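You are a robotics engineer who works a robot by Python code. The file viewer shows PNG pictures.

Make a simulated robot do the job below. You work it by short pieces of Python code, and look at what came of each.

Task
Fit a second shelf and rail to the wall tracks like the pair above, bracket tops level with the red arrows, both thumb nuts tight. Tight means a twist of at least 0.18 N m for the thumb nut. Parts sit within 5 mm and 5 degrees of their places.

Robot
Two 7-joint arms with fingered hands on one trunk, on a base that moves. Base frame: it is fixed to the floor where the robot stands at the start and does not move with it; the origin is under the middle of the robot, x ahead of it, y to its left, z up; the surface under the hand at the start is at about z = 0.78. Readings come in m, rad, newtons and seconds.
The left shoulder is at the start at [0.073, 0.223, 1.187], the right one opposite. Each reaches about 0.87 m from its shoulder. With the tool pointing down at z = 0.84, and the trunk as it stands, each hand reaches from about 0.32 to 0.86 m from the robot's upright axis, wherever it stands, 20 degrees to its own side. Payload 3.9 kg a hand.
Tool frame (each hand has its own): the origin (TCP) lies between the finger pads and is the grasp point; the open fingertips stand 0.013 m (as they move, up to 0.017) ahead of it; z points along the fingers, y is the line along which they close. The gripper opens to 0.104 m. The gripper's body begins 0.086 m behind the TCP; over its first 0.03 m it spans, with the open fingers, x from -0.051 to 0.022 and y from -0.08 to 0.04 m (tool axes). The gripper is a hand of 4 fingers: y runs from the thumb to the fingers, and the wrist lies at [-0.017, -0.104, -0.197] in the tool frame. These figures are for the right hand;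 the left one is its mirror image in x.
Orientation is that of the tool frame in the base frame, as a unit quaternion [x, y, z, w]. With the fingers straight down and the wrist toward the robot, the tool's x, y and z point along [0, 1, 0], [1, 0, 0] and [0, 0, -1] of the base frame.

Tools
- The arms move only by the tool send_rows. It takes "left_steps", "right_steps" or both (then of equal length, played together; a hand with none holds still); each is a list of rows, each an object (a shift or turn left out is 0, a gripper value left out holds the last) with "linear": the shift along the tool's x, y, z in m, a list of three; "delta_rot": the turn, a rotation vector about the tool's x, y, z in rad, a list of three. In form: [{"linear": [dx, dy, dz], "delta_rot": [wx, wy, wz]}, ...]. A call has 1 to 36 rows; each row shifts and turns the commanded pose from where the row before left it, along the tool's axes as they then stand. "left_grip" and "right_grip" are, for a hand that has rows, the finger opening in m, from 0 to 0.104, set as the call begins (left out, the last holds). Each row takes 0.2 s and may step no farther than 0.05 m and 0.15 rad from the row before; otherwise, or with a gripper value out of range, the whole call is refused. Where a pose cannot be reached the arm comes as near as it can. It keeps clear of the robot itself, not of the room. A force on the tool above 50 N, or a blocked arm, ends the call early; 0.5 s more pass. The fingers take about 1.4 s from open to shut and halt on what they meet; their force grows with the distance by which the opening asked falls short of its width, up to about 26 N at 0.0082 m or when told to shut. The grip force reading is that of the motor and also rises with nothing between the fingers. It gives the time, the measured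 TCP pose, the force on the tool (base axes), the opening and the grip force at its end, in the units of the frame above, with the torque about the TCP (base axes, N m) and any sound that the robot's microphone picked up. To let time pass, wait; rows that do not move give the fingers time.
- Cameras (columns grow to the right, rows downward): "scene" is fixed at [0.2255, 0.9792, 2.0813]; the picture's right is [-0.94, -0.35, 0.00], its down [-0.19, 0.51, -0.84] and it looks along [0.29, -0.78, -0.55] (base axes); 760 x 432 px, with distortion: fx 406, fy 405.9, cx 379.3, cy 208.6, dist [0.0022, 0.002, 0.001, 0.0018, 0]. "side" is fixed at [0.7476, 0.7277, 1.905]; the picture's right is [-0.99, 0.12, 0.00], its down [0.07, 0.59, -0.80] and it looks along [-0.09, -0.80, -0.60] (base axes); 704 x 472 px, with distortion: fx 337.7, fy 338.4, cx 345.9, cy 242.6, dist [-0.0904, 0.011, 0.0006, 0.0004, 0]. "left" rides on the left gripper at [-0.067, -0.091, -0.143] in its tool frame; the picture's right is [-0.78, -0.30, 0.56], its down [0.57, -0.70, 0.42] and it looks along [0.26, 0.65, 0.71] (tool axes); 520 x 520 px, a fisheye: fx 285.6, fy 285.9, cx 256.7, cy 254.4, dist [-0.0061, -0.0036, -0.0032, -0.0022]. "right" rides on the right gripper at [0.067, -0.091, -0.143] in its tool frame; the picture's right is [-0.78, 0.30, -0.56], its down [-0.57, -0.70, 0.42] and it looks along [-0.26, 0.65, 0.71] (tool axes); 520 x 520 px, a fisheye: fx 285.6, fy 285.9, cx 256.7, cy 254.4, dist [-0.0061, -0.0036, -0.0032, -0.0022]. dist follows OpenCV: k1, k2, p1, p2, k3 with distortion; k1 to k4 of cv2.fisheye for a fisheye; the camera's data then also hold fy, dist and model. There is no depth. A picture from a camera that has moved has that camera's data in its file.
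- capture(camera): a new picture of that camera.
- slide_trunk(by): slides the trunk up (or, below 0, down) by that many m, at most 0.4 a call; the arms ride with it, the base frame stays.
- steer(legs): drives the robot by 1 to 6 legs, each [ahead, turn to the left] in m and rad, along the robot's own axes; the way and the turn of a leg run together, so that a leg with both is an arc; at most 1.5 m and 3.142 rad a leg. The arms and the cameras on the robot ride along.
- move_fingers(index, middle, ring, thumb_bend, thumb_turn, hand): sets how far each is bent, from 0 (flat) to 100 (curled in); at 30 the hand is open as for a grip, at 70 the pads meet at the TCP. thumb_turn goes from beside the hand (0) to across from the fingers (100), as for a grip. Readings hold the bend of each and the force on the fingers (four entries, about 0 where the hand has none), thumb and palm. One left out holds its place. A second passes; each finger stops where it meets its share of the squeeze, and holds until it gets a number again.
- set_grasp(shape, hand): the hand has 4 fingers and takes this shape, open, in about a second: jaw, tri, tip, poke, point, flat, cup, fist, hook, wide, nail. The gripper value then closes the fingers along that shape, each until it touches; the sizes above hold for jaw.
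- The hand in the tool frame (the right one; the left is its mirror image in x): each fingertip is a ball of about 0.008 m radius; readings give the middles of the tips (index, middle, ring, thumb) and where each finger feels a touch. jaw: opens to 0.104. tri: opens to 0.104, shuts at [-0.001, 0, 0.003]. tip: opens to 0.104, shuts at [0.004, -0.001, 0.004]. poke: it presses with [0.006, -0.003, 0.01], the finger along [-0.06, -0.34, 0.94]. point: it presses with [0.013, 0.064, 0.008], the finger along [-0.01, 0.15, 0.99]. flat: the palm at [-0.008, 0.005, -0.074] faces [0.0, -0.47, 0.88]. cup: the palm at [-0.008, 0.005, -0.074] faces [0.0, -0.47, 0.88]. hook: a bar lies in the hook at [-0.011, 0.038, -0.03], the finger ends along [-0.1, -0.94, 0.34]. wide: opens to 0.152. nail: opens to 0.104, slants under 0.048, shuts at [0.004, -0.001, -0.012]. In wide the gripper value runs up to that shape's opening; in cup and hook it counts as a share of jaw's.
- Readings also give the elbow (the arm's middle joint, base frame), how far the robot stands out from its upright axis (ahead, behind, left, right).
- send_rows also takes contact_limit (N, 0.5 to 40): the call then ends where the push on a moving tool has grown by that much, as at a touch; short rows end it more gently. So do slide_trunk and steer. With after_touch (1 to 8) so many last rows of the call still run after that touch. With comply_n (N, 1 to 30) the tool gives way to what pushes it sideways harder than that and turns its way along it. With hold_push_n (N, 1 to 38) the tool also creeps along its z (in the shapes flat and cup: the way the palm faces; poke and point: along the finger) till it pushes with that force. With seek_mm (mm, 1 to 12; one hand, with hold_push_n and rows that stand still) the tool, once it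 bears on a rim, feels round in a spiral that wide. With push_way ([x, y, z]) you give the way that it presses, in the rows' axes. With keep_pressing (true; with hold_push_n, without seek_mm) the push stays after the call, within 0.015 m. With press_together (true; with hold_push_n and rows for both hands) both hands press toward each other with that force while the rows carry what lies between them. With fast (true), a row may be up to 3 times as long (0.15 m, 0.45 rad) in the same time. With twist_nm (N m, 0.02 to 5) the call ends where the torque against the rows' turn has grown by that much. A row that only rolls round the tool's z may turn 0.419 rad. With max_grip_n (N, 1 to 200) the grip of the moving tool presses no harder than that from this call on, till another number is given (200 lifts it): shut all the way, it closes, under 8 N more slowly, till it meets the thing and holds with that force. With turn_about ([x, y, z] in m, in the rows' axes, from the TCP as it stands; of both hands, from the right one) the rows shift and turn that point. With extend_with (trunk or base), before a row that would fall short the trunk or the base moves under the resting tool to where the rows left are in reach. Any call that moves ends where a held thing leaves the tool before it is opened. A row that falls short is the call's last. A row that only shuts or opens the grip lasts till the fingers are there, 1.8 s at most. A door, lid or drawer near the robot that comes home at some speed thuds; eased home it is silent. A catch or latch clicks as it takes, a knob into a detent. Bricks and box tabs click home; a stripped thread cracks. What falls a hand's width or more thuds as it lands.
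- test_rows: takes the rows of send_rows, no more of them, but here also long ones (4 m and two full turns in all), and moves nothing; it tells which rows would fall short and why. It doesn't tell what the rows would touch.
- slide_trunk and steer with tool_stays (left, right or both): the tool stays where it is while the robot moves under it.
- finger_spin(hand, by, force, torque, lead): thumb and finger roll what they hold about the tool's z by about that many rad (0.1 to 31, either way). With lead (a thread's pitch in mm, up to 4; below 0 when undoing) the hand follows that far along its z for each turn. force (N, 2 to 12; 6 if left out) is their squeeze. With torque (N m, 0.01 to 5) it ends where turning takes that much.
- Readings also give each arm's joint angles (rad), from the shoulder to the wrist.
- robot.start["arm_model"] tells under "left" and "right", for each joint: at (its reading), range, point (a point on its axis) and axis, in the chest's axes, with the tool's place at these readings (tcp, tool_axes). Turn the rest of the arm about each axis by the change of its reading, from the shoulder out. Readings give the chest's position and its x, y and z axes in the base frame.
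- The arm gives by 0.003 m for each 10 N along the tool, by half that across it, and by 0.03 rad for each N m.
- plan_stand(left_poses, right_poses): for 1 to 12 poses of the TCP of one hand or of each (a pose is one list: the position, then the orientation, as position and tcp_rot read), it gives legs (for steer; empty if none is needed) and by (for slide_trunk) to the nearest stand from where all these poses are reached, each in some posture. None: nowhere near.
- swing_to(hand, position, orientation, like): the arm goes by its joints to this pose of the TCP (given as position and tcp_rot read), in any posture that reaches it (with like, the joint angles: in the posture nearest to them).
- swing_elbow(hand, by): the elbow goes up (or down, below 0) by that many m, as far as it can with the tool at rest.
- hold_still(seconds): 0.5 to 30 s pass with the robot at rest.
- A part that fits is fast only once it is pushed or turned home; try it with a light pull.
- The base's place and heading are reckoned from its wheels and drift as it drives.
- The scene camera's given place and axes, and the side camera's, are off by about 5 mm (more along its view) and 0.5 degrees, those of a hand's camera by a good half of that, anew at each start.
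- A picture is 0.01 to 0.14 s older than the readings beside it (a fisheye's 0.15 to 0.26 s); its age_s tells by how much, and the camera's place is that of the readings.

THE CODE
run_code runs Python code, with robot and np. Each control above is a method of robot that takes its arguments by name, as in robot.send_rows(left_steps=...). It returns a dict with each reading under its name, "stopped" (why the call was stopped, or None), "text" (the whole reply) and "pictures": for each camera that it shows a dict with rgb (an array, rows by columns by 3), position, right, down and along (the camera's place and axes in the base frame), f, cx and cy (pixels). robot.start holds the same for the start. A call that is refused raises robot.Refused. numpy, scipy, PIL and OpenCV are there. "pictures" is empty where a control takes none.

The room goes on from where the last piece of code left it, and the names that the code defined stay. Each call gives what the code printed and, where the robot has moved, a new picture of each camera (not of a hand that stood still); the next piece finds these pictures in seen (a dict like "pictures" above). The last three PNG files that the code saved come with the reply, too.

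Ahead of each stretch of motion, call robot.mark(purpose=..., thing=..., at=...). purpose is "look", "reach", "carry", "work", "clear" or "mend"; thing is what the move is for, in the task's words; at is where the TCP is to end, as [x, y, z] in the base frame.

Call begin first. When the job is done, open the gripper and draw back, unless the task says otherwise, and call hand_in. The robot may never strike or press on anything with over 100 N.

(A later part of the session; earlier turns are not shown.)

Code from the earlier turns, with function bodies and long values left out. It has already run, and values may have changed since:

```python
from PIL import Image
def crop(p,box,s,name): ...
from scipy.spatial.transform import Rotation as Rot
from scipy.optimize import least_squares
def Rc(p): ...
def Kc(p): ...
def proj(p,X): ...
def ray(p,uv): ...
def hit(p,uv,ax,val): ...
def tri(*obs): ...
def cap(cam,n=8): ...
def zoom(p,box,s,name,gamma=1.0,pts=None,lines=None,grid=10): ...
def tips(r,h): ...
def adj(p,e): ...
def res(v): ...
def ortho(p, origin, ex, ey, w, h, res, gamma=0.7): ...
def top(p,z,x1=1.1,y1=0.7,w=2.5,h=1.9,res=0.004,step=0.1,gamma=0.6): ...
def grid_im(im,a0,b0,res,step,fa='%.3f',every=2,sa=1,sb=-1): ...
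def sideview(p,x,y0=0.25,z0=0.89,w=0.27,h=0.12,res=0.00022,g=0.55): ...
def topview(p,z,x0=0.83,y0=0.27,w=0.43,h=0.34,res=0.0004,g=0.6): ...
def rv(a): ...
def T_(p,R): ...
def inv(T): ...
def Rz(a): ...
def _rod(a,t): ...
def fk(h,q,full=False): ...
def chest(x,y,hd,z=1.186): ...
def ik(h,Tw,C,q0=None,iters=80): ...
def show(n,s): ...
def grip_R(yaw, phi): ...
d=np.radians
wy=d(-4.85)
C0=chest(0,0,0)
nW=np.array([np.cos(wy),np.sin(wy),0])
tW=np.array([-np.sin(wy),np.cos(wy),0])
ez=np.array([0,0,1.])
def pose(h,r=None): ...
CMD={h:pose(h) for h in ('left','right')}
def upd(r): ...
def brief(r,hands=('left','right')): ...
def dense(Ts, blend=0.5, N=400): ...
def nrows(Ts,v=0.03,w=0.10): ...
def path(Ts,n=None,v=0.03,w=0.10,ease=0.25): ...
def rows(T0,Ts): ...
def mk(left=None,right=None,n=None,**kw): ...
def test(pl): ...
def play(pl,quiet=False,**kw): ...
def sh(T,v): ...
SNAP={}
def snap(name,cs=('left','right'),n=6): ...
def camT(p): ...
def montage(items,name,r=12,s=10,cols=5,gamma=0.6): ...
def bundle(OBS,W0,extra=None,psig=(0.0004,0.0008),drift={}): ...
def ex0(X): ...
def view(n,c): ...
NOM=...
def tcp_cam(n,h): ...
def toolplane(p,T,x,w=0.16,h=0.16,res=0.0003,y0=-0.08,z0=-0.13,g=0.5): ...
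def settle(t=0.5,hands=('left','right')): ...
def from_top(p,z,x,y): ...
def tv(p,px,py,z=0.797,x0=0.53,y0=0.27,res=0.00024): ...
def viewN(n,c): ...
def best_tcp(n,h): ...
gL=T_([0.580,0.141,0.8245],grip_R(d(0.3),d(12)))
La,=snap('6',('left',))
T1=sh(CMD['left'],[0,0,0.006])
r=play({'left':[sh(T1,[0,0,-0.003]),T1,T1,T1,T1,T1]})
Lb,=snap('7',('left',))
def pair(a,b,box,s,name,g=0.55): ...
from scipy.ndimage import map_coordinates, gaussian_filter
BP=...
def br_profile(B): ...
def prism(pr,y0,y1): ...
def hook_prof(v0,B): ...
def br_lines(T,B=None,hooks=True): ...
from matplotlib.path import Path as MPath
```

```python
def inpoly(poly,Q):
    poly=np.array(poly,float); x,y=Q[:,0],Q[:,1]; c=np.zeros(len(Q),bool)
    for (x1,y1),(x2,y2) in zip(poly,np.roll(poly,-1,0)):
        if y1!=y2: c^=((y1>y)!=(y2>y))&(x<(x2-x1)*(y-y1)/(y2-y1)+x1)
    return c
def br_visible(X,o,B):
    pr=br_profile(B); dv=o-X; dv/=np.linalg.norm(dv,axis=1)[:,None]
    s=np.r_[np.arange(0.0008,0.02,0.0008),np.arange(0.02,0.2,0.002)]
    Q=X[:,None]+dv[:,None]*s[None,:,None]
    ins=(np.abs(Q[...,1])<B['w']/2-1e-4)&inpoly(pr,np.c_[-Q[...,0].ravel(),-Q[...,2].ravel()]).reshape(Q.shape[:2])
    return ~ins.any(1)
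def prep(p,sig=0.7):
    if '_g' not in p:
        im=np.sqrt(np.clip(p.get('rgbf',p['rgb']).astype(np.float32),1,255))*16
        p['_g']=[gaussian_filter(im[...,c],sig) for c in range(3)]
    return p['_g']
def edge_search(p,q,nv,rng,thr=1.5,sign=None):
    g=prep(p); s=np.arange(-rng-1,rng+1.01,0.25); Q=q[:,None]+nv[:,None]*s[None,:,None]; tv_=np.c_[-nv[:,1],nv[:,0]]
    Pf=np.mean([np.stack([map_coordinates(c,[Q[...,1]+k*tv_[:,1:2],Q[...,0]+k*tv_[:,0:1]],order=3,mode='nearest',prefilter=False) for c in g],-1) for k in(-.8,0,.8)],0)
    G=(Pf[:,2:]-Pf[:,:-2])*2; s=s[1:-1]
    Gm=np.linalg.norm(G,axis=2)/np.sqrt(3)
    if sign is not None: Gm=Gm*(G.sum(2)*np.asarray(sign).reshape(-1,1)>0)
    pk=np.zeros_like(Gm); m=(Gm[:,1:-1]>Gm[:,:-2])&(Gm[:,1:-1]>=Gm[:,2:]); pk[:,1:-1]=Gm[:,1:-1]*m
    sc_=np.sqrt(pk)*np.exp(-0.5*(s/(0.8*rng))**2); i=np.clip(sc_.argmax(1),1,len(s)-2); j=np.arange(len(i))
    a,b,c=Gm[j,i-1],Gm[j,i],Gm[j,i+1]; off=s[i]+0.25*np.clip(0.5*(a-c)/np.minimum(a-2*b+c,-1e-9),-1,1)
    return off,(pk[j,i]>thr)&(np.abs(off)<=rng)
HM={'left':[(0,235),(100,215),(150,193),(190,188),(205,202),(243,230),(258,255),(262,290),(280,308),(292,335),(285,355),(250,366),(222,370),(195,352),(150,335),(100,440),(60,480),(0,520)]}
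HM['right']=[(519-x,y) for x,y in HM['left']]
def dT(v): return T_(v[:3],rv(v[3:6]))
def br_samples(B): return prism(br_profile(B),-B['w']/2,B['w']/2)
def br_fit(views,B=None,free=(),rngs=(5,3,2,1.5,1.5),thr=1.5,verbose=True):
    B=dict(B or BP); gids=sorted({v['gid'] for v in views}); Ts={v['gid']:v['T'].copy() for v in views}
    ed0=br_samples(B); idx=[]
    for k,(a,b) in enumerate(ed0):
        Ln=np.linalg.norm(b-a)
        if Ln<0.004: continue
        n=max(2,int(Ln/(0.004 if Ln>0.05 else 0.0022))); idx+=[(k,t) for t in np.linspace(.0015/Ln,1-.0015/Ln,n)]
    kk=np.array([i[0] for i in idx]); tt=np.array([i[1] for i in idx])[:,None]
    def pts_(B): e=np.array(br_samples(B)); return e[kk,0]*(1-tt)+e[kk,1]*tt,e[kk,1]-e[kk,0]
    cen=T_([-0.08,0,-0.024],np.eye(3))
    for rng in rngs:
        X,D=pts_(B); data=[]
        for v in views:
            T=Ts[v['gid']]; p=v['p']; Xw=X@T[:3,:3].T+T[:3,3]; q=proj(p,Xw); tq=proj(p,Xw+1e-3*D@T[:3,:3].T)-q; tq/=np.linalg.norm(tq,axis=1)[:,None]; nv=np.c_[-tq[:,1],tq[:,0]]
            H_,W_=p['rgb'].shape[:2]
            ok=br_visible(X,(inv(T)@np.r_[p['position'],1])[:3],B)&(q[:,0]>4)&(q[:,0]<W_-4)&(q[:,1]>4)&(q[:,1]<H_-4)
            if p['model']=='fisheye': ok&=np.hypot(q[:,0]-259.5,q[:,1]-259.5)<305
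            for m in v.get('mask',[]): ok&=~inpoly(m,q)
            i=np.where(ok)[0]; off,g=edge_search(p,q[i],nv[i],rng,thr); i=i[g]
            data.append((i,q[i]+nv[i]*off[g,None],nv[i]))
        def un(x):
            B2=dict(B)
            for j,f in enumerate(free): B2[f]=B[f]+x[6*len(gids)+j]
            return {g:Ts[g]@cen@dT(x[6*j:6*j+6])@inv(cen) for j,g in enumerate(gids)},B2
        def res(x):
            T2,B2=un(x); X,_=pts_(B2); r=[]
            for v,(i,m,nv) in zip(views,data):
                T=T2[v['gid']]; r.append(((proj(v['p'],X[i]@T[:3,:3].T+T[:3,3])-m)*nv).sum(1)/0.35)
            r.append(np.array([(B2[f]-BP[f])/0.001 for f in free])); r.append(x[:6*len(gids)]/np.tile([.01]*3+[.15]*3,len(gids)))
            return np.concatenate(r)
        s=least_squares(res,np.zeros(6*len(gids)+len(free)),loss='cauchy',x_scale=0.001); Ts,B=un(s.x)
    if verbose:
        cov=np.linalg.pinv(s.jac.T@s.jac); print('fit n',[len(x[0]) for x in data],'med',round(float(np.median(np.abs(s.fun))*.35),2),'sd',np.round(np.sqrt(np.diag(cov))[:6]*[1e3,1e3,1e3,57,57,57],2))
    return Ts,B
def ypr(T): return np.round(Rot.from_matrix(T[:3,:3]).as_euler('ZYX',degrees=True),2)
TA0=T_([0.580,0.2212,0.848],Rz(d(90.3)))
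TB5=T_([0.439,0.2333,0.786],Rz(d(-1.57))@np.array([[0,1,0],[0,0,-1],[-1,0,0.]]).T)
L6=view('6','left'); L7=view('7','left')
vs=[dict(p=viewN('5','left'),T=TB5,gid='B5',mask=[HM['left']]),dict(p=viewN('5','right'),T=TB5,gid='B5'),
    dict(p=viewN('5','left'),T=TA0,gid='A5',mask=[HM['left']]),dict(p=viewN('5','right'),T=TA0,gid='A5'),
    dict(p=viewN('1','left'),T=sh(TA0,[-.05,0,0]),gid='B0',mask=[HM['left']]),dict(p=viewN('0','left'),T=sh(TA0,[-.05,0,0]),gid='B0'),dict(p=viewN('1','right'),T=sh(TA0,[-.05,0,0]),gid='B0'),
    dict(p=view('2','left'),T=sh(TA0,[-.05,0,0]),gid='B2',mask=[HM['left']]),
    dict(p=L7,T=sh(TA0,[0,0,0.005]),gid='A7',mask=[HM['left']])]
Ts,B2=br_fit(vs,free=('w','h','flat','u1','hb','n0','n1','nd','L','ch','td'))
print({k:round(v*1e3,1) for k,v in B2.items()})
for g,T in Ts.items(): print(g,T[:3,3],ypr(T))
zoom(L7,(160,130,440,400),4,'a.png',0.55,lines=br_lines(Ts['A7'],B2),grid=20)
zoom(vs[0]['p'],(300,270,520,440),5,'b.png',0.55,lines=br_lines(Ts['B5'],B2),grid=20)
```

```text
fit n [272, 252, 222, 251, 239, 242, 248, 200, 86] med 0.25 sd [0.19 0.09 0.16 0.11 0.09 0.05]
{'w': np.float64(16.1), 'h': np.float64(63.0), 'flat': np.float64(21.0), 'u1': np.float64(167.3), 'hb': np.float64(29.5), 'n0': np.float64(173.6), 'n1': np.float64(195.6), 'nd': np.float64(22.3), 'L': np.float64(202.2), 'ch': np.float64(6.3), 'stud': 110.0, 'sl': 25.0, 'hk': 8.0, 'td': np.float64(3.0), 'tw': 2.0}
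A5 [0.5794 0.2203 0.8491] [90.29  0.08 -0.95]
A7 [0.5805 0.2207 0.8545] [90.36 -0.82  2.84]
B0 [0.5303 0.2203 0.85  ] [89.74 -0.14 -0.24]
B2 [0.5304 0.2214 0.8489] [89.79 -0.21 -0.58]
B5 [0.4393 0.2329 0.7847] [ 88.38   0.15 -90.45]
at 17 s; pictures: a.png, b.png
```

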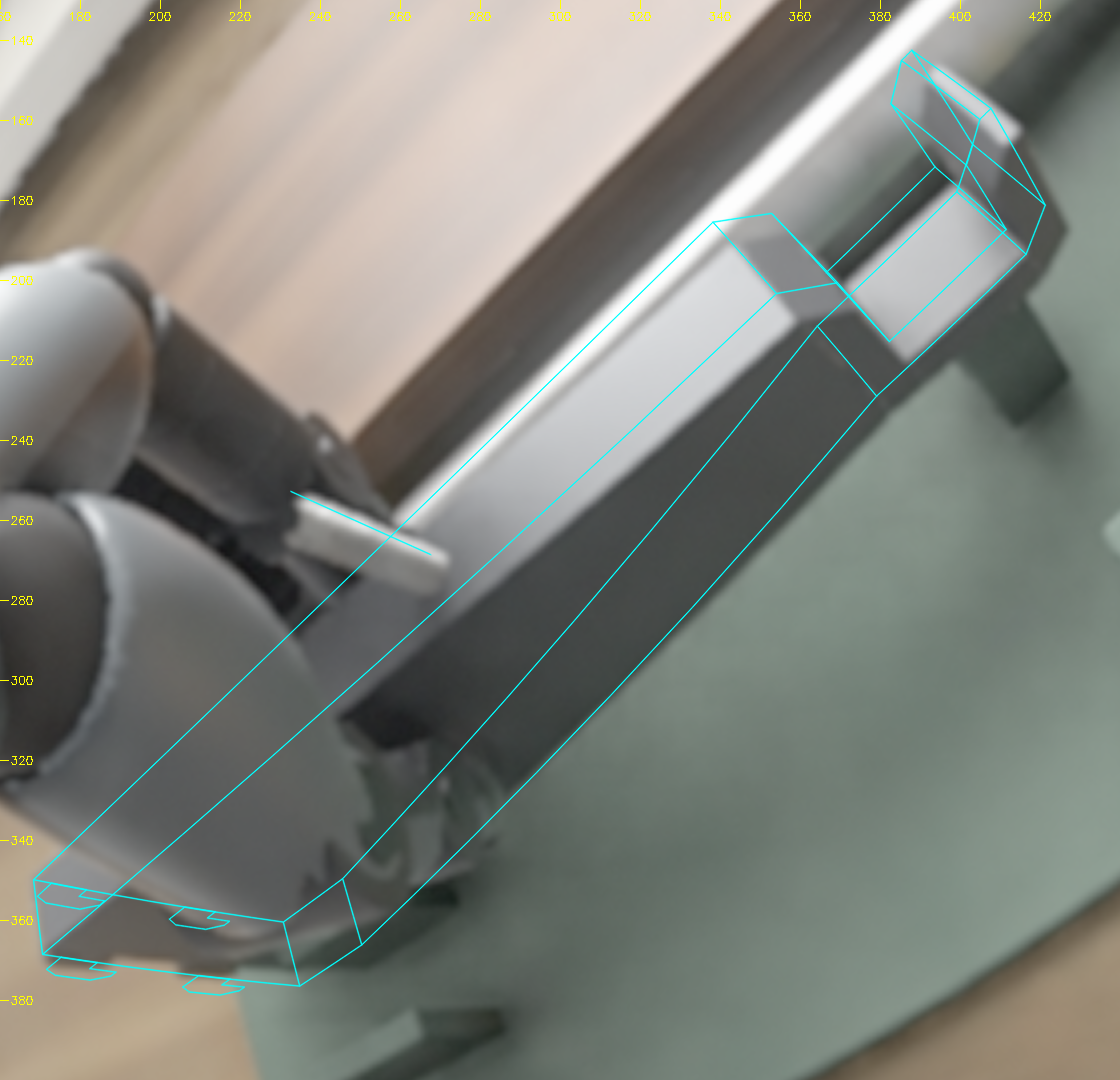

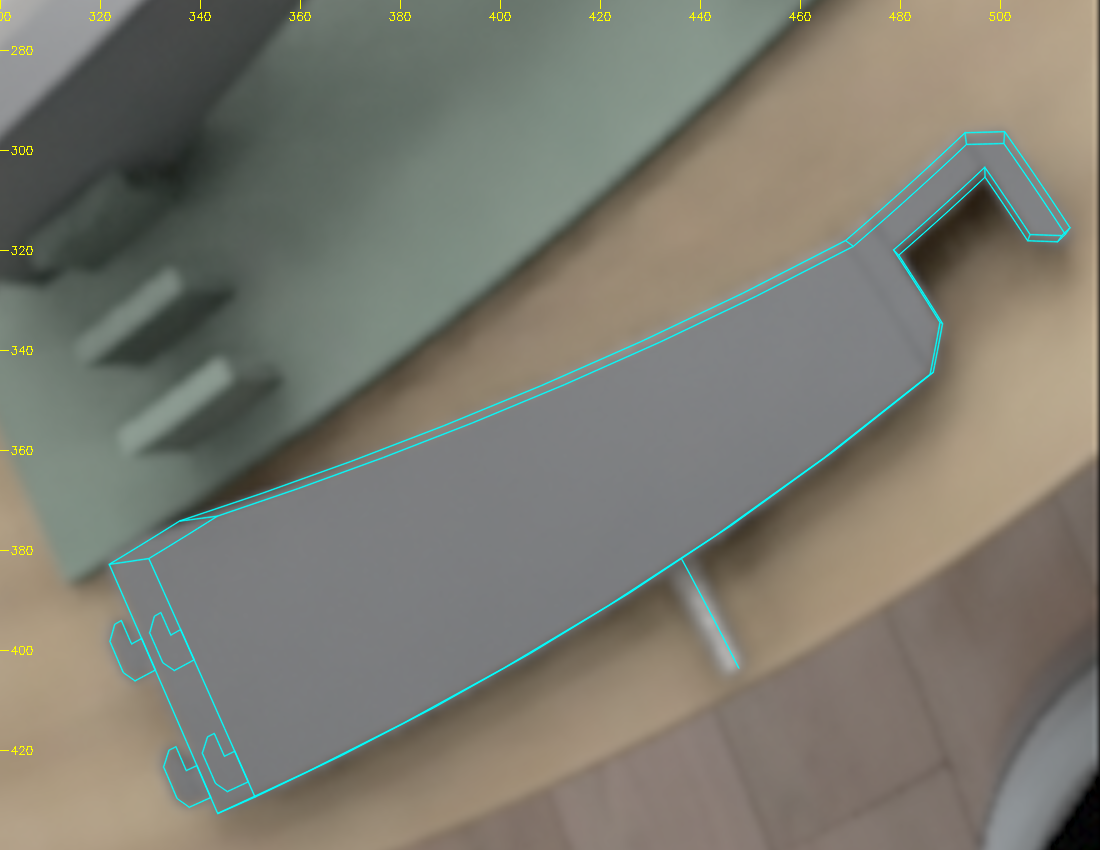

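```python
BP.update(w=0.016,h=0.0635,flat=0.018,u1=0.1675,hb=0.0297,n0=0.1737,n1=0.1953,nd=0.0222,L=0.2022,ch=0.006,td=0.002,stud=0.1095)
def corner(n,B=None):
    B=B or BP; s={'l':1,'r':-1,'c':0}[n[-1]]*B['w']/2
    u,v={'tf':(B['u1'],0),'n0':(B['n0'],B['nd']),'n1':(B['n1'],B['nd']),'tip':(B['L'],B['td']),'tipb':(B['L'],B['hb']-.005),'tb':(0,0),'bb':(0,B['h']),'sb':(B['stud'],0),'st':(B['stud'],-B['sl'])}[n[:-2]]
    return np.array([-u,s,-v])
def pnp(obs,T0,model=corner):
    def res(x):
        T=T0@dT(x); return np.concatenate([(proj(p,T[:3,:3]@model(n)+T[:3,3])[0]-uv) for p,n,uv in obs]+[x*1e-1])
    s=least_squares(res,np.zeros(6),loss='soft_l1',x_scale=0.001); print('pnp res',np.round(s.fun[:-6],1)); return T0@dT(s.x)
ob=[('tf_r',(342.8,190.8)),('tf_l',(359.3,210)),('n0_l',(386.8,220.5)),('n1_l',(416.8,192.5)),('n1_r',(399.5,175.5)),('tip_l',(415.3,162.8)),('tip_r',(394.5,145.5)),('tipb_l',(427,187)),('tb_l',(171.3,368.8)),('tb_r',(168.8,351.3)),('sb_c',(268,274.3)),('st_c',(235.5,258.8))]
T7=pnp([(L7,n,uv) for n,uv in ob],TA0); print(T7[:3,3],ypr(T7))
Ts,_=br_fit([dict(p=L7,T=T7,gid='a',mask=[HM['left']])],rngs=(2,1.5,1.5)); T7=Ts['a']; print(T7[:3,3],ypr(T7))
Ts,_=br_fit([dict(p=L6,T=sh(T7,[0,0,-0.004]),gid='a',mask=[HM['left']])],rngs=(4,2,1.5,1.5)); T6=Ts['a']; print(T6[:3,3],ypr(T6))
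zoom(L7,(160,130,440,400),4,'a.png',0.55,lines=br_lines(T7),grid=20)
L3=view('3','left')
Ts,_=br_fit([dict(p=L3,T=T_([0.5295,0.2214,0.8489],Rz(d(89.8))@rv([d(-2),0,0])),gid='a',mask=[HM['left']])],rngs=(4,2,1.5,1.5)); T3=Ts['a']; print('B at first grip',T3[:3,3],ypr(T3))
```

```text
pnp res [ 0.6 -0.9  0.5 -0.2  0.1  0.1  0.1  0.8 -0.6  0.4 -0.7 -0.4 -0.3  0.1  0.3  0.   0.1  0.4 -0.1 -1.   1.3 -0.5 -1.4  1. ]
[0.5799 0.2206 0.8542] [88.82 -0.63  0.71]
fit n [196] med 0.18 sd [0.04 0.1  0.14 0.1  0.09 0.07]
[0.5813 0.2207 0.8545] [88.17 -0.53 -0.52]
fit n [204] med 0.2 sd [0.04 0.11 0.15 0.1  0.1  0.07]
[0.5815 0.2196 0.8503] [87.95  0.15 -0.93]
fit n [199] med 0.18 sd [0.04 0.09 0.13 0.11 0.09 0.06]
B at first grip [0.53   0.2204 0.8489] [89.59  0.07 -2.47]
at 17 s; pictures: a.png
```

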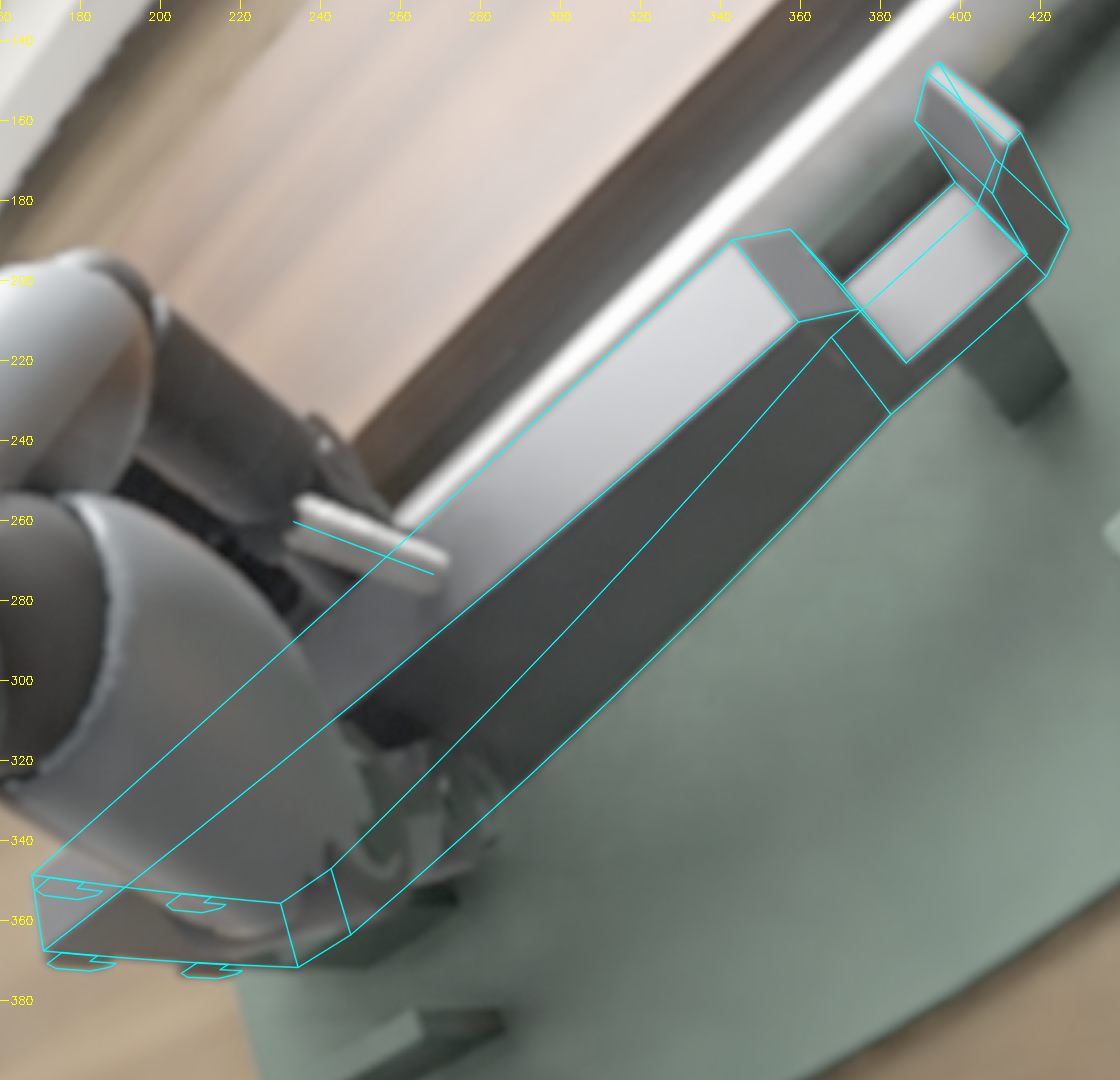

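```python
def rotw(T,v,about=None):
    T=T.copy(); R=rv(v); c=T[:3,3].copy() if about is None else np.array(about,float); T[:3,:3]=R@T[:3,:3]; T[:3,3]=c+R@(T[:3,3]-c); return T
def inhand(n,h,Tguess_tool,rngs=(6,4,2,1.5,1.5)):
    p=view(n,h); Tt=tcp_cam(n,h)
    Ts,_=br_fit([dict(p=p,T=Tt@Tguess_tool,gid='a',mask=[HM[h]])],rngs=rngs); T=Ts['a']
    return T,inv(Tt)@T
G7=inv(tcp_cam('7','left'))@T7
T1=rotw(CMD['left'],[0,d(-5),0])
robot.mark(purpose='carry',thing='bracket',at=T1[:3,3].tolist())
r=play({'left':path([CMD['left'],T1],3,ease=0)+[T1]*4},max_grip_n=12)
print(r['left_fingertips'])
L8,=snap('8',('left',))
T8,G8=inhand('8','left',inv(tcp_cam('8','left'))@T7); print(T8[:3,3],ypr(T8))
zoom(L8,(160,130,440,400),4,'a.png',0.55,lines=br_lines(T8),grid=20)
```

```text
t 18.6 stopped: None | base [0.0017, 0.0016, 0.001] chest [0.001, 0.0005, 1.1868]
left [0.5794, 0.1425, 0.8275] dev [-0.1 -1.1 -3. ] [ 0.  -0.1  0.3] F [2.4, 1.2, -0.4] M [0.02, 0.04, -0.06] open 0.0099 grip 11.9 ff [8.5, 3.1, 2.4, 0.0, 11.5, 0.1] q [ 0.23  0.24 -0.54  1.8  -0.25 -1.36  0.58]
   left_mean force : [2.59, 1.07, -0.87]
   left_touch : [[-0.0078, 0.0075, 0.0047], [0.0106, 0.0068, 0.0044], [0.0309, 0.0084, -0.0001], [-0.0001, -0.0091, 0.0028]]
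   right_mean force : [-0.31, 0.13, -0.07]
   left joints allow a turn about the tool's z of : [4.014, -1.222]
[[-0.008, 0.012, 0.0047], [0.0107, 0.013, 0.0037], [0.0311, 0.0127, 0.0001], [0.0002, -0.0149, 0.0032]]
fit n [181] med 0.22 sd [0.04 0.1  0.14 0.13 0.09 0.07]
[0.5779 0.2195 0.8558] [89.5  -1.49 -4.32]
at 19 s; pictures: scene, left, side, a.png
```

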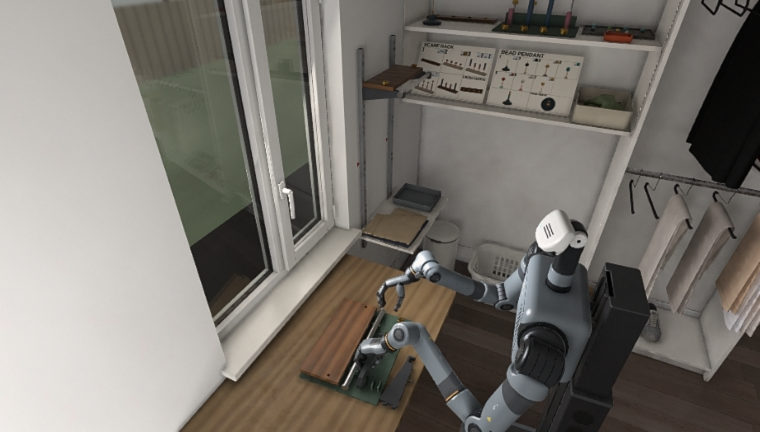

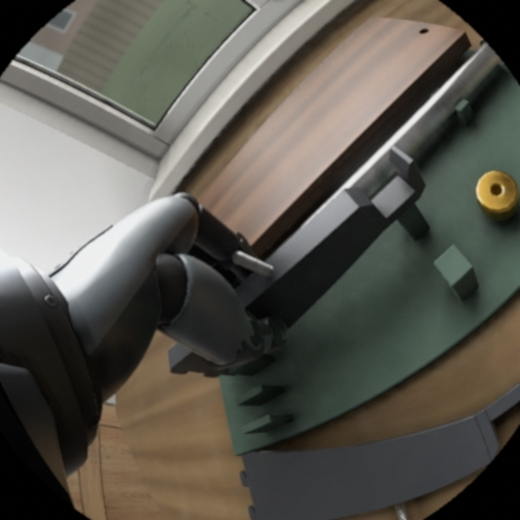

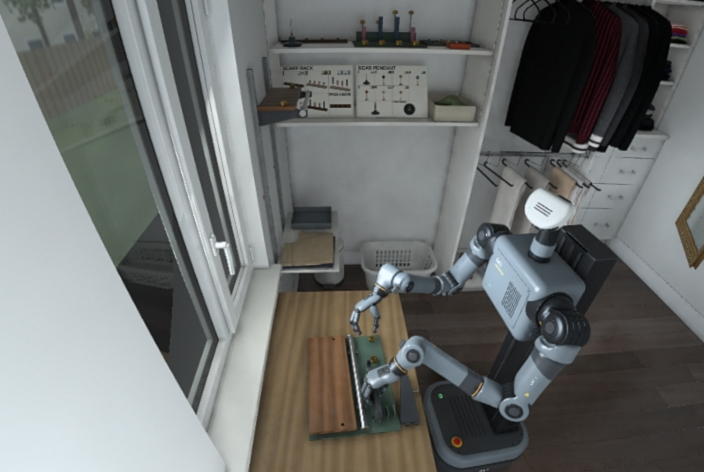

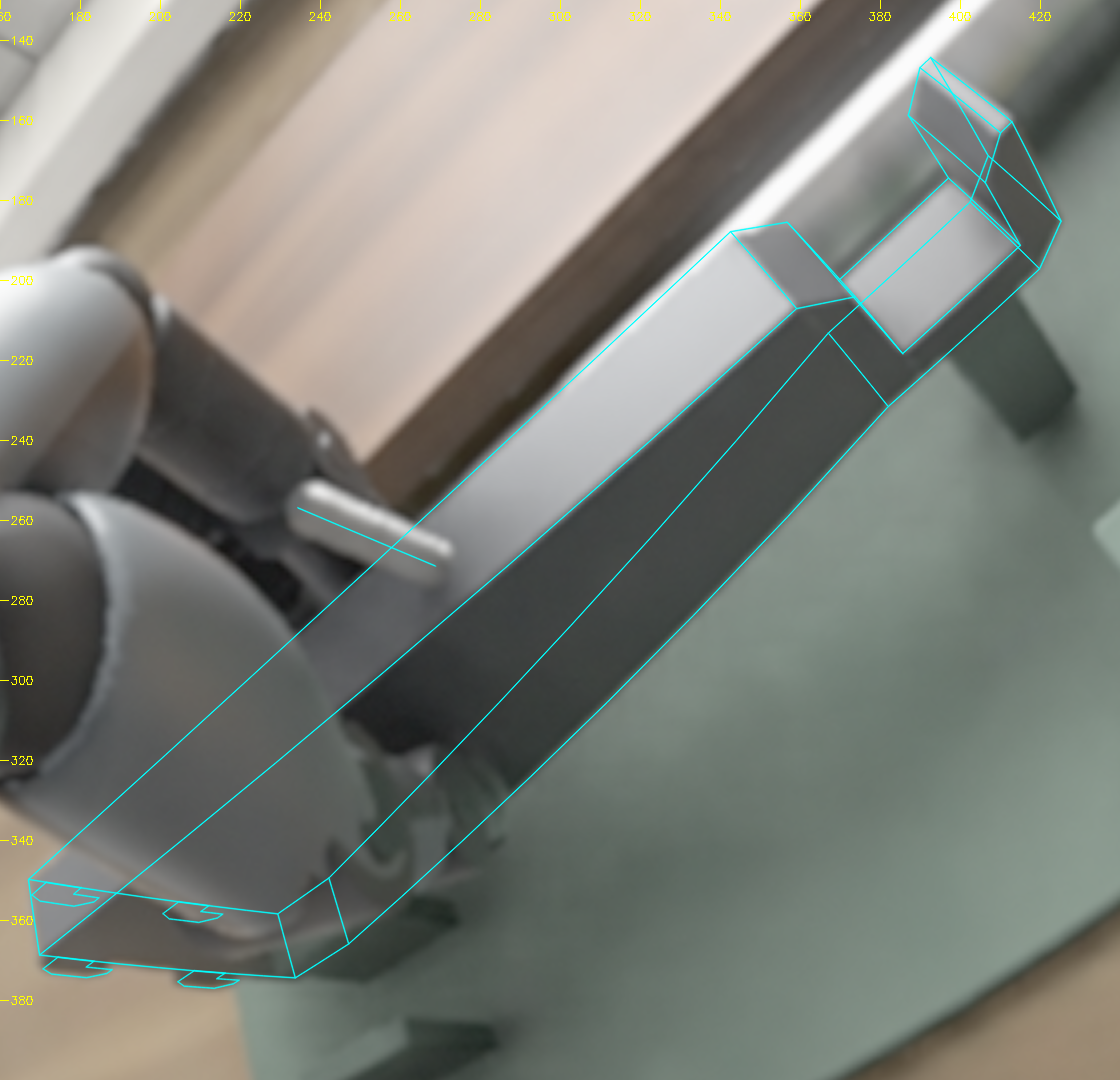

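```python
T1=sh(rotw(CMD['left'],[0,d(3.5),0]),[0.001,0,0.012])
robot.mark(purpose='carry',thing='bracket',at=T1[:3,3].tolist())
r=play({'left':path([CMD['left'],T1],4,ease=0)+[T1]*4})
print(r['left_fingertips'])
L9,=snap('9',('left',))
T9,G9=inhand('9','left',G8); print(T9[:3,3],ypr(T9))
for G in (G7,G8,G9): D=inv(G7)@G; print('in hand change',np.round((inv(G7)@G@[-0.08,0,-0.024,1])[:3]*1e3-[-80,0,-24],1),ypr(D))
```

```text
t 20.3 stopped: None | base [0.0017, 0.0016, 0.001] chest [0.0007, 0.0004, 1.1868]
left [0.581, 0.143, 0.8413] dev [ 0.5 -0.6 -1.2] [ 0.  -0.1 -0.1] F [-0.2, 0.2, -0.7] M [0.0, 0.03, -0.01] open 0.0103 grip 12.5 ff [8.1, 2.2, 2.0, 0.0, 11.7, 0.1] q [ 0.28  0.22 -0.52  1.8  -0.19 -1.45  0.54]
   left_mean force : [0.52, 0.18, -1.6]
   left_touch : [[-0.0076, 0.0073, 0.0039], [0.0111, 0.0071, 0.0041], [0.0311, 0.0075, 0.0006], [0.0002, -0.0088, 0.0026]]
   right_mean force : [0.37, -0.2, 0.06]
   left joints allow a turn about the tool's z of : [4.014, -1.396]
[[-0.008, 0.012, 0.0047], [0.0107, 0.013, 0.0037], [0.0311, 0.0127, 0.0001], [-0.0009, -0.0149, 0.0036]]
fit n [197] med 0.18 sd [0.04 0.1  0.13 0.13 0.08 0.06]
[0.5789 0.2203 0.8658] [90.3  -0.46 -1.9 ]
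in hand change [-0. -0.  0.] [-0.  0. -0.]
in hand change [-0.2 -0.   0.1] [ 1.27 -0.88  1.09]
in hand change [-0.3  0.6  0.2] [1.75 0.02 0.13]
at 20 s; pictures: scene, left, side
```

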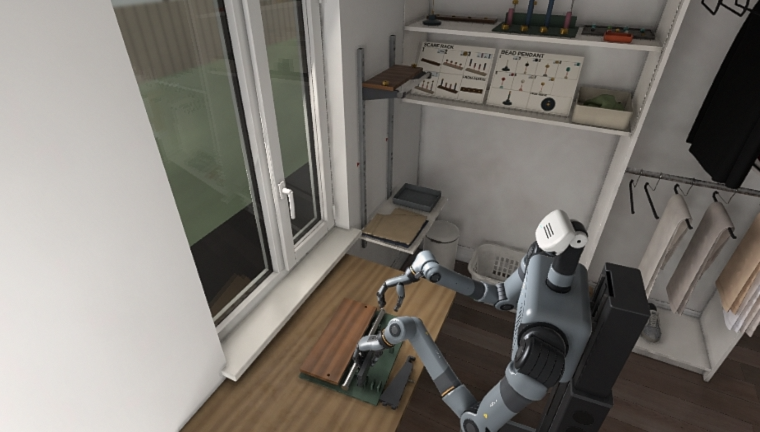

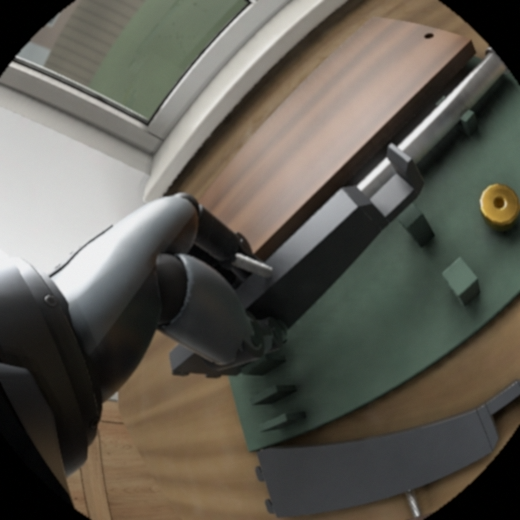

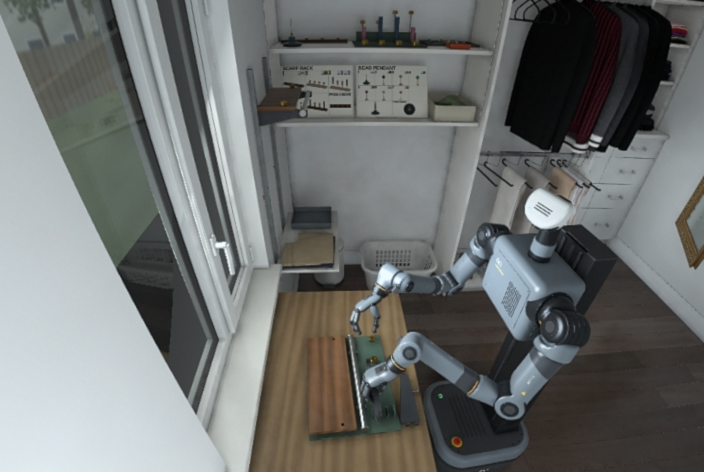

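```python
T1=sh(CMD['left'],[0,0,0.045])
robot.mark(purpose='carry',thing='bracket',at=T1[:3,3].tolist())
r=play({'left':path([CMD['left'],T1],8,ease=0.3)+[T1]*2})
L10,=snap('10',('left',))
T10,G10=inhand('10','left',G9); print(T10[:3,3],ypr(T10))
def chg(G0,G): print('in hand change',np.round((inv(G0)@G@[-0.08,0,-0.024,1])[:3]*1e3-[-80,0,-24],1),ypr(inv(G0)@G))
chg(G9,G10)
```

```text
t 22.4 stopped: None | base [0.0017, 0.0016, 0.001] chest [-0.0002, 0.0003, 1.1861]
left [0.5803, 0.1429, 0.8877] dev [-0.2 -0.7  0.2] [-0.1 -0.2 -0.1] F [0.8, -0.5, -1.7] M [0.0, -0.01, 0.01] open 0.0103 grip 11.9 ff [8.2, 2.0, 1.5, 0.0, 11.7, 0.0] q [ 0.34  0.23 -0.49  1.87 -0.16 -1.58  0.51]
   left_mean force : [-0.31, 0.33, -1.6]
   left_touch : [[-0.0076, 0.0074, 0.0036], [0.0108, 0.0067, 0.0039], [0.0295, 0.0069, -0.0002], [-0.001, -0.0092, 0.0031]]
   right_mean force : [-0.09, 0.11, 0.02]
   left joints allow a turn about the tool's z of : [4.014, -1.222]
fit n [193] med 0.19 sd [0.05 0.1  0.14 0.11 0.09 0.06]
[0.5774 0.2179 0.912 ] [91.31 -0.89 -0.92]
in hand change [ 0.2 -0.6 -1. ] [ 1.   -0.61  0.98]
at 22 s; pictures: scene, left, side
```

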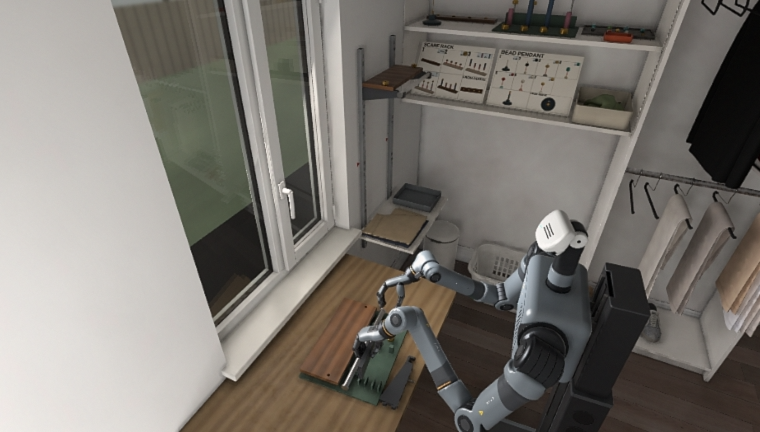

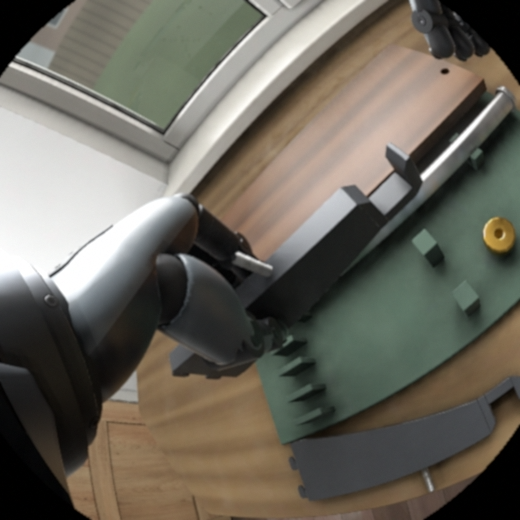

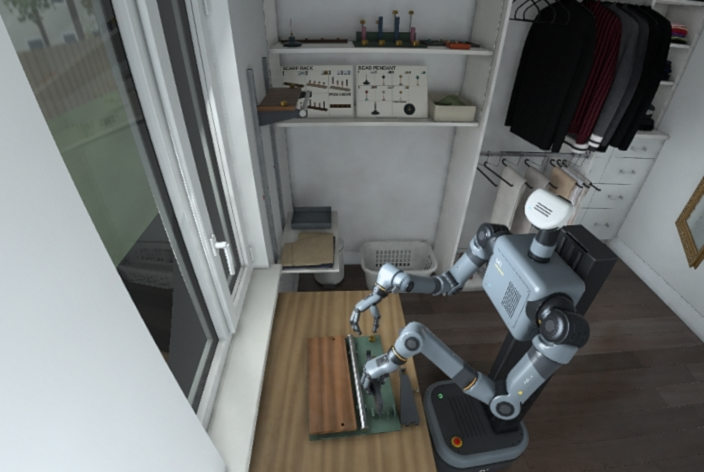

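```python
r=settle(2.0,('left',))
L11,=snap('11',('left',))
T11,G11=inhand('11','left',G10,rngs=(3,2,1.5,1.5)); chg(G10,G11)
pair(L10,L11,(160,130,430,400),2.6,'a.png')
```

```text
settled t 24.4 {'left': ([-0.03, 0.12, -1.5], [0.01, 0.02, -0.02], 0.0102, [8.0, 2.1, 1.9, 0.1, 12.0, 0.0])}
fit n [192] med 0.17 sd [0.04 0.1  0.13 0.1  0.09 0.06]
in hand change [0.1 0.1 0.2] [-0.33  0.1  -0.08]
at 24 s; pictures: scene, side, a.png
```

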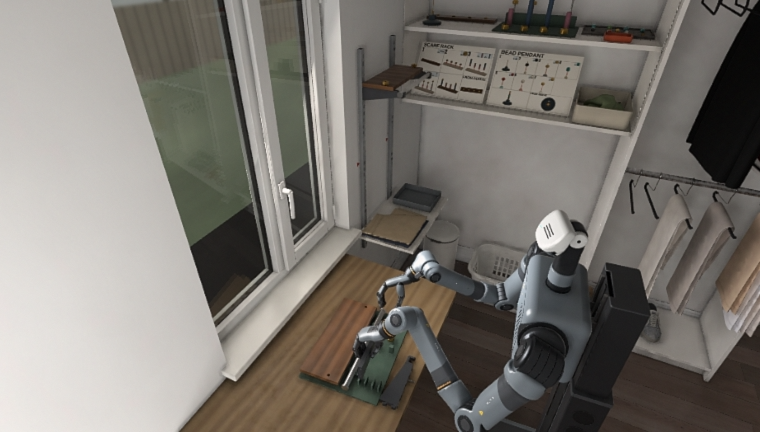

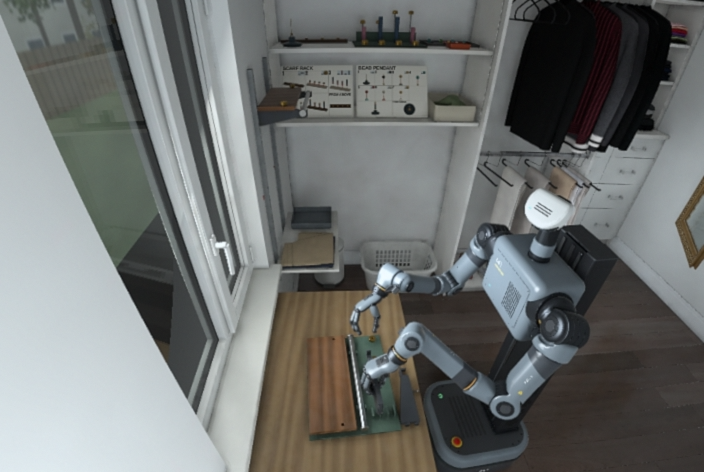

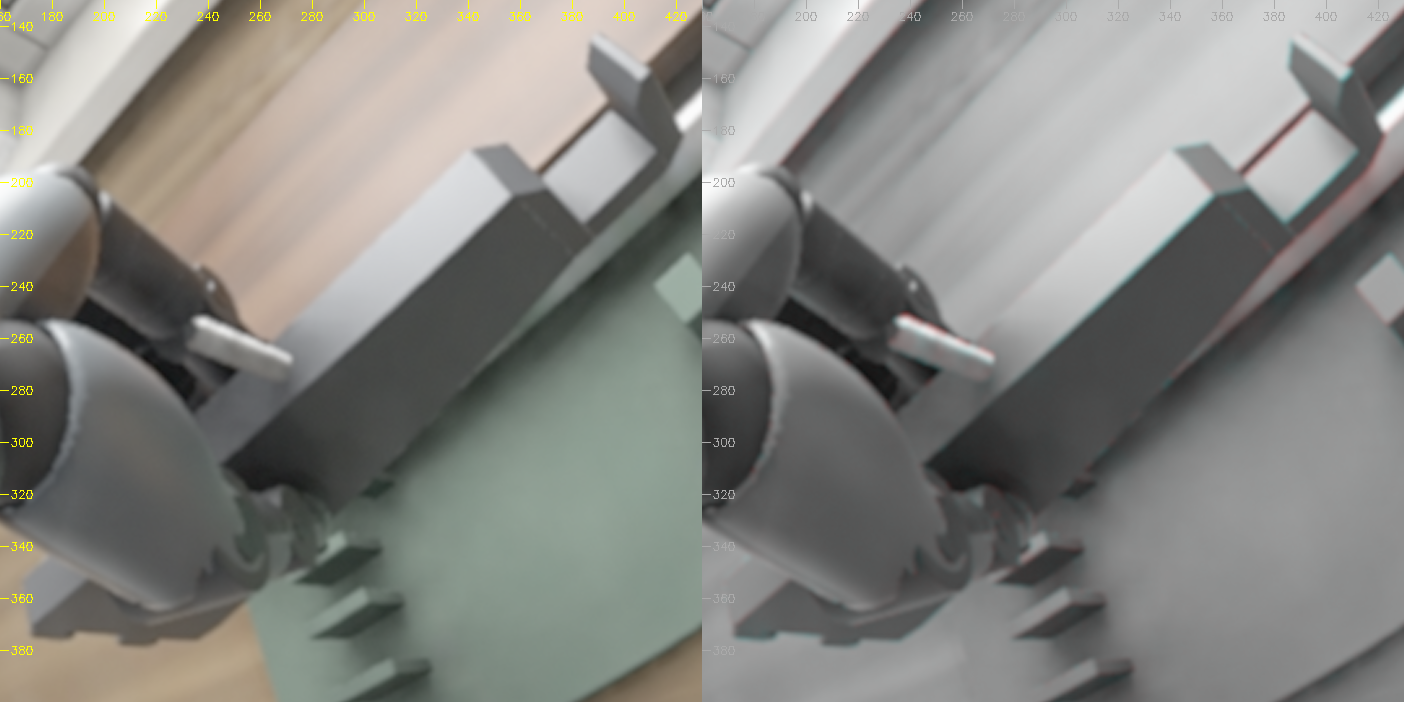

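```python
GA=G11.copy()
TB=Ts_B=T_([0.4393,0.2329,0.7847],Rot.from_euler('ZYX',[88.38,0,-90],degrees=True).as_matrix())
uB=0.092
# closing axis half way between the top edge's and the underside's normals
vB=BP['h']-(uB-BP['flat'])*(BP['h']-BP['hb'])/(BP['u1']-BP['flat'])
cB=(TB@[-uB-0.003,0,-vB/2,1])[:3]
gB=T_([cB[0],cB[1],0.7767+0.008+0.005+0.0005],grip_R(d(-1.62-8),d(5)))
GB=inv(gB)@TB
print(vB,gB[:3,3]); show('pickB',ik('right',gB,C0))
print('tips at opening .056:',[(np.round((inv(TB)@gB@[x,y,z,1])[:3]*1e3,1),np.round((gB@[x,y,z,1])[:3],4)) for x,y,z in [(.009,.036,.004),(-.011,.036,.004),(-.032,.036,0),(0,-.036,.003)]])
trL=np.array([0.9385,-0.7170,1.160]); trR=trL-0.340*tW
def wallT(tr,back=0,up=0,left=0): return T_(tr-back*nW+up*ez+left*tW,Rz(wy))
out=[]
for x in (0.22,0.28,0.34):
  for y in (-0.72,-0.78,-0.83):
    for hd in (0,-12,-25):
      for z in (1.25,1.33,1.41):
        C=chest(x,y,d(hd),z); m=[]
        for back in (0.0,0.08):
            a=ik('left',wallT(trR,back,.008)@inv(GA),C,iters=45); b=ik('right',wallT(trL,back,.008)@inv(GB),C,iters=45)
            m+=[a['margin']-20*a['err'],b['margin']-20*b['err']]
        out.append((round(min(m),2),x,y,hd,z,np.round(m,2)))
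for o in sorted(out,key=lambda o:-o[0])[:14]: print(o)
o=sorted(out,key=lambda o:-o[0])[0]; C=chest(o[1],o[2],d(o[3]),o[4])
show('L',ik('left',wallT(trR,0,.008)@inv(GA),C)); show('R',ik('right',wallT(trL,0,.008)@inv(GB),C))
```

```text
0.04676956521739131 [0.46   0.1373 0.7902]
pickB err 0.0 m 0.41 q [ 0.45  0.01 -1.15  1.57 -0.23 -1.56  1.47] el [ 0.21 -0.19  0.93] wr [0.35 0.12 0.98]
tips at opening .056: [(array([-90.8,  -2.3, -60.3]), array([0.497 , 0.1404, 0.787 ])), (array([-110.5,   -0.6,  -57.6]), array([0.4937, 0.1208, 0.7853])), (array([-131.6,   -2.7,  -54.6]), array([0.4902, 0.0998, 0.7874])), (array([-89.7,  -2.5,  12.2]), array([0.4245, 0.1436, 0.7872]))]
(0.5, 0.28, -0.72, -12, 1.41, array([0.5 , 0.54, 0.57, 0.51]))
(0.5, 0.34, -0.72, -25, 1.41, array([0.76, 0.5 , 0.63, 0.5 ]))
(0.45, 0.28, -0.78, -12, 1.41, array([0.65, 0.45, 0.7 , 0.46]))
(0.43, 0.34, -0.78, -12, 1.41, array([0.68, 0.48, 0.62, 0.43]))
(0.42, 0.22, -0.83, 0, 1.41, array([0.43, 0.42, 0.57, 0.43]))
(0.42, 0.28, -0.72, -25, 1.41, array([0.75, 0.42, 0.77, 0.5 ]))
(0.42, 0.28, -0.83, 0, 1.41, array([0.54, 0.44, 0.62, 0.42]))
(0.41, 0.22, -0.72, -12, 1.33, array([0.43, 0.47, 0.58, 0.41]))
(0.4, 0.28, -0.78, 0, 1.41, array([0.4 , 0.52, 0.5 , 0.46]))
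(0.4, 0.34, -0.78, -25, 1.41, array([0.64, 0.4 , 0.43, 0.42]))
(0.39, 0.22, -0.78, -12, 1.41, array([0.58, 0.39, 0.68, 0.45]))
(0.38, 0.28, -0.83, -12, 1.41, array([0.76, 0.39, 0.63, 0.38]))
(0.37, 0.22, -0.72, -12, 1.41, array([0.37, 0.45, 0.53, 0.54]))
(0.37, 0.28, -0.72, -25, 1.33, array([0.74, 0.47, 0.7 , 0.37]))
L err 0.0 m 0.55 q [ 1.26  0.15 -1.09  1.17  1.2  -0.95 -0.36] el [ 0.67 -0.62  1.33] wr [ 0.82 -0.94  1.34]
R err 0.0 m 0.57 q [ 0.62  0.3  -0.57  1.62  1.33 -1.32  2.43] el [ 0.49 -1.04  1.2 ] wr [ 0.81 -0.91  1.25]
at 24 s; pictures: none, as the robot has not moved
```

```python
carL=T_([0.52,0.33,0.98],Rz(d(20)))@T_([0.077,0,0.025],np.eye(3))@inv(GA)
print(carL[:3,3]); show('carL',ik('left',carL,C0))
preB=sh(gB,[0,0,0.05])
n=20
pl={'left':path([CMD['left'],sh(CMD['left'],[0,0.02,0.05]),carL],n)}
pl['right']=[CMD['right'].copy()]*7+path([CMD['right'],sh(preB,[0,-0.02,0.04]),preB],13)
test(pl)
for i in range(0,n,2): print(i,pl['left'][i][:3,3],(pl['left'][i]@GA@[-0.2,0,0,1])[:3],pl['right'][i][:3,3],(pl['right'][i]@NOM['right'])[:3,3])
```

```text
[0.5202 0.3282 0.9817]
carL err 0.0 m 0.5 q [ 0.16  1.28  0.02  2.01  1.71 -1.25 -0.83] el [0.13 0.5  1.11] wr [0.47 0.42 1.18]
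test: 20 rows every row is in reach
left fingertips at the last pose, as now bent (base frame): [[0.518, 0.314, 0.975], [0.536, 0.319, 0.979], [0.554, 0.325, 0.987], [0.516, 0.342, 0.978]]
right fingertips at the last pose, as now bent (base frame): [[0.487, 0.142, 0.837], [0.485, 0.122, 0.835], [0.481, 0.101, 0.836], [0.431, 0.142, 0.837]]
0 [0.5805 0.1446 0.8901] [0.5804 0.0217 0.9112] [ 0.5756 -0.0605  0.9184] [ 0.4845 -0.0872  1.074 ]
2 [0.5805 0.153  0.9109] [0.5804 0.03   0.932 ] [ 0.5756 -0.0605  0.9184] [ 0.4845 -0.0872  1.074 ]
4 [0.577  0.173  0.9397] [0.5683 0.0503 0.9609] [ 0.5756 -0.0605  0.9184] [ 0.4845 -0.0872  1.074 ]
6 [0.568  0.1978 0.9467] [0.5367 0.0789 0.968 ] [ 0.5756 -0.0605  0.9184] [ 0.4845 -0.0872  1.074 ]
8 [0.5589 0.2226 0.9534] [0.5062 0.1116 0.9749] [ 0.5669 -0.0472  0.9155] [ 0.4761 -0.0666  1.0723]
10 [0.5498 0.2475 0.96  ] [0.4774 0.1482 0.9819] [ 0.542  -0.0088  0.9073] [ 0.4524 -0.0074  1.066 ]
12 [0.5407 0.2723 0.9667] [0.4512 0.1882 0.989 ] [0.5138 0.0345 0.898 ] [0.4264 0.0595 1.056 ]
14 [0.5316 0.2971 0.9734] [0.4282 0.2311 0.9961] [0.4857 0.0778 0.8887] [0.4014 0.126  1.0429]
16 [0.5243 0.317  0.9787] [0.4123 0.2672 1.0018] [0.4613 0.1196 0.8718] [0.3807 0.1884 1.0201]
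18 [0.5207 0.3269 0.9814] [0.4053 0.2856 1.0046] [0.46   0.1355 0.8438] [0.3793 0.2042 0.9921]
at 24 s; pictures: scene, side
```

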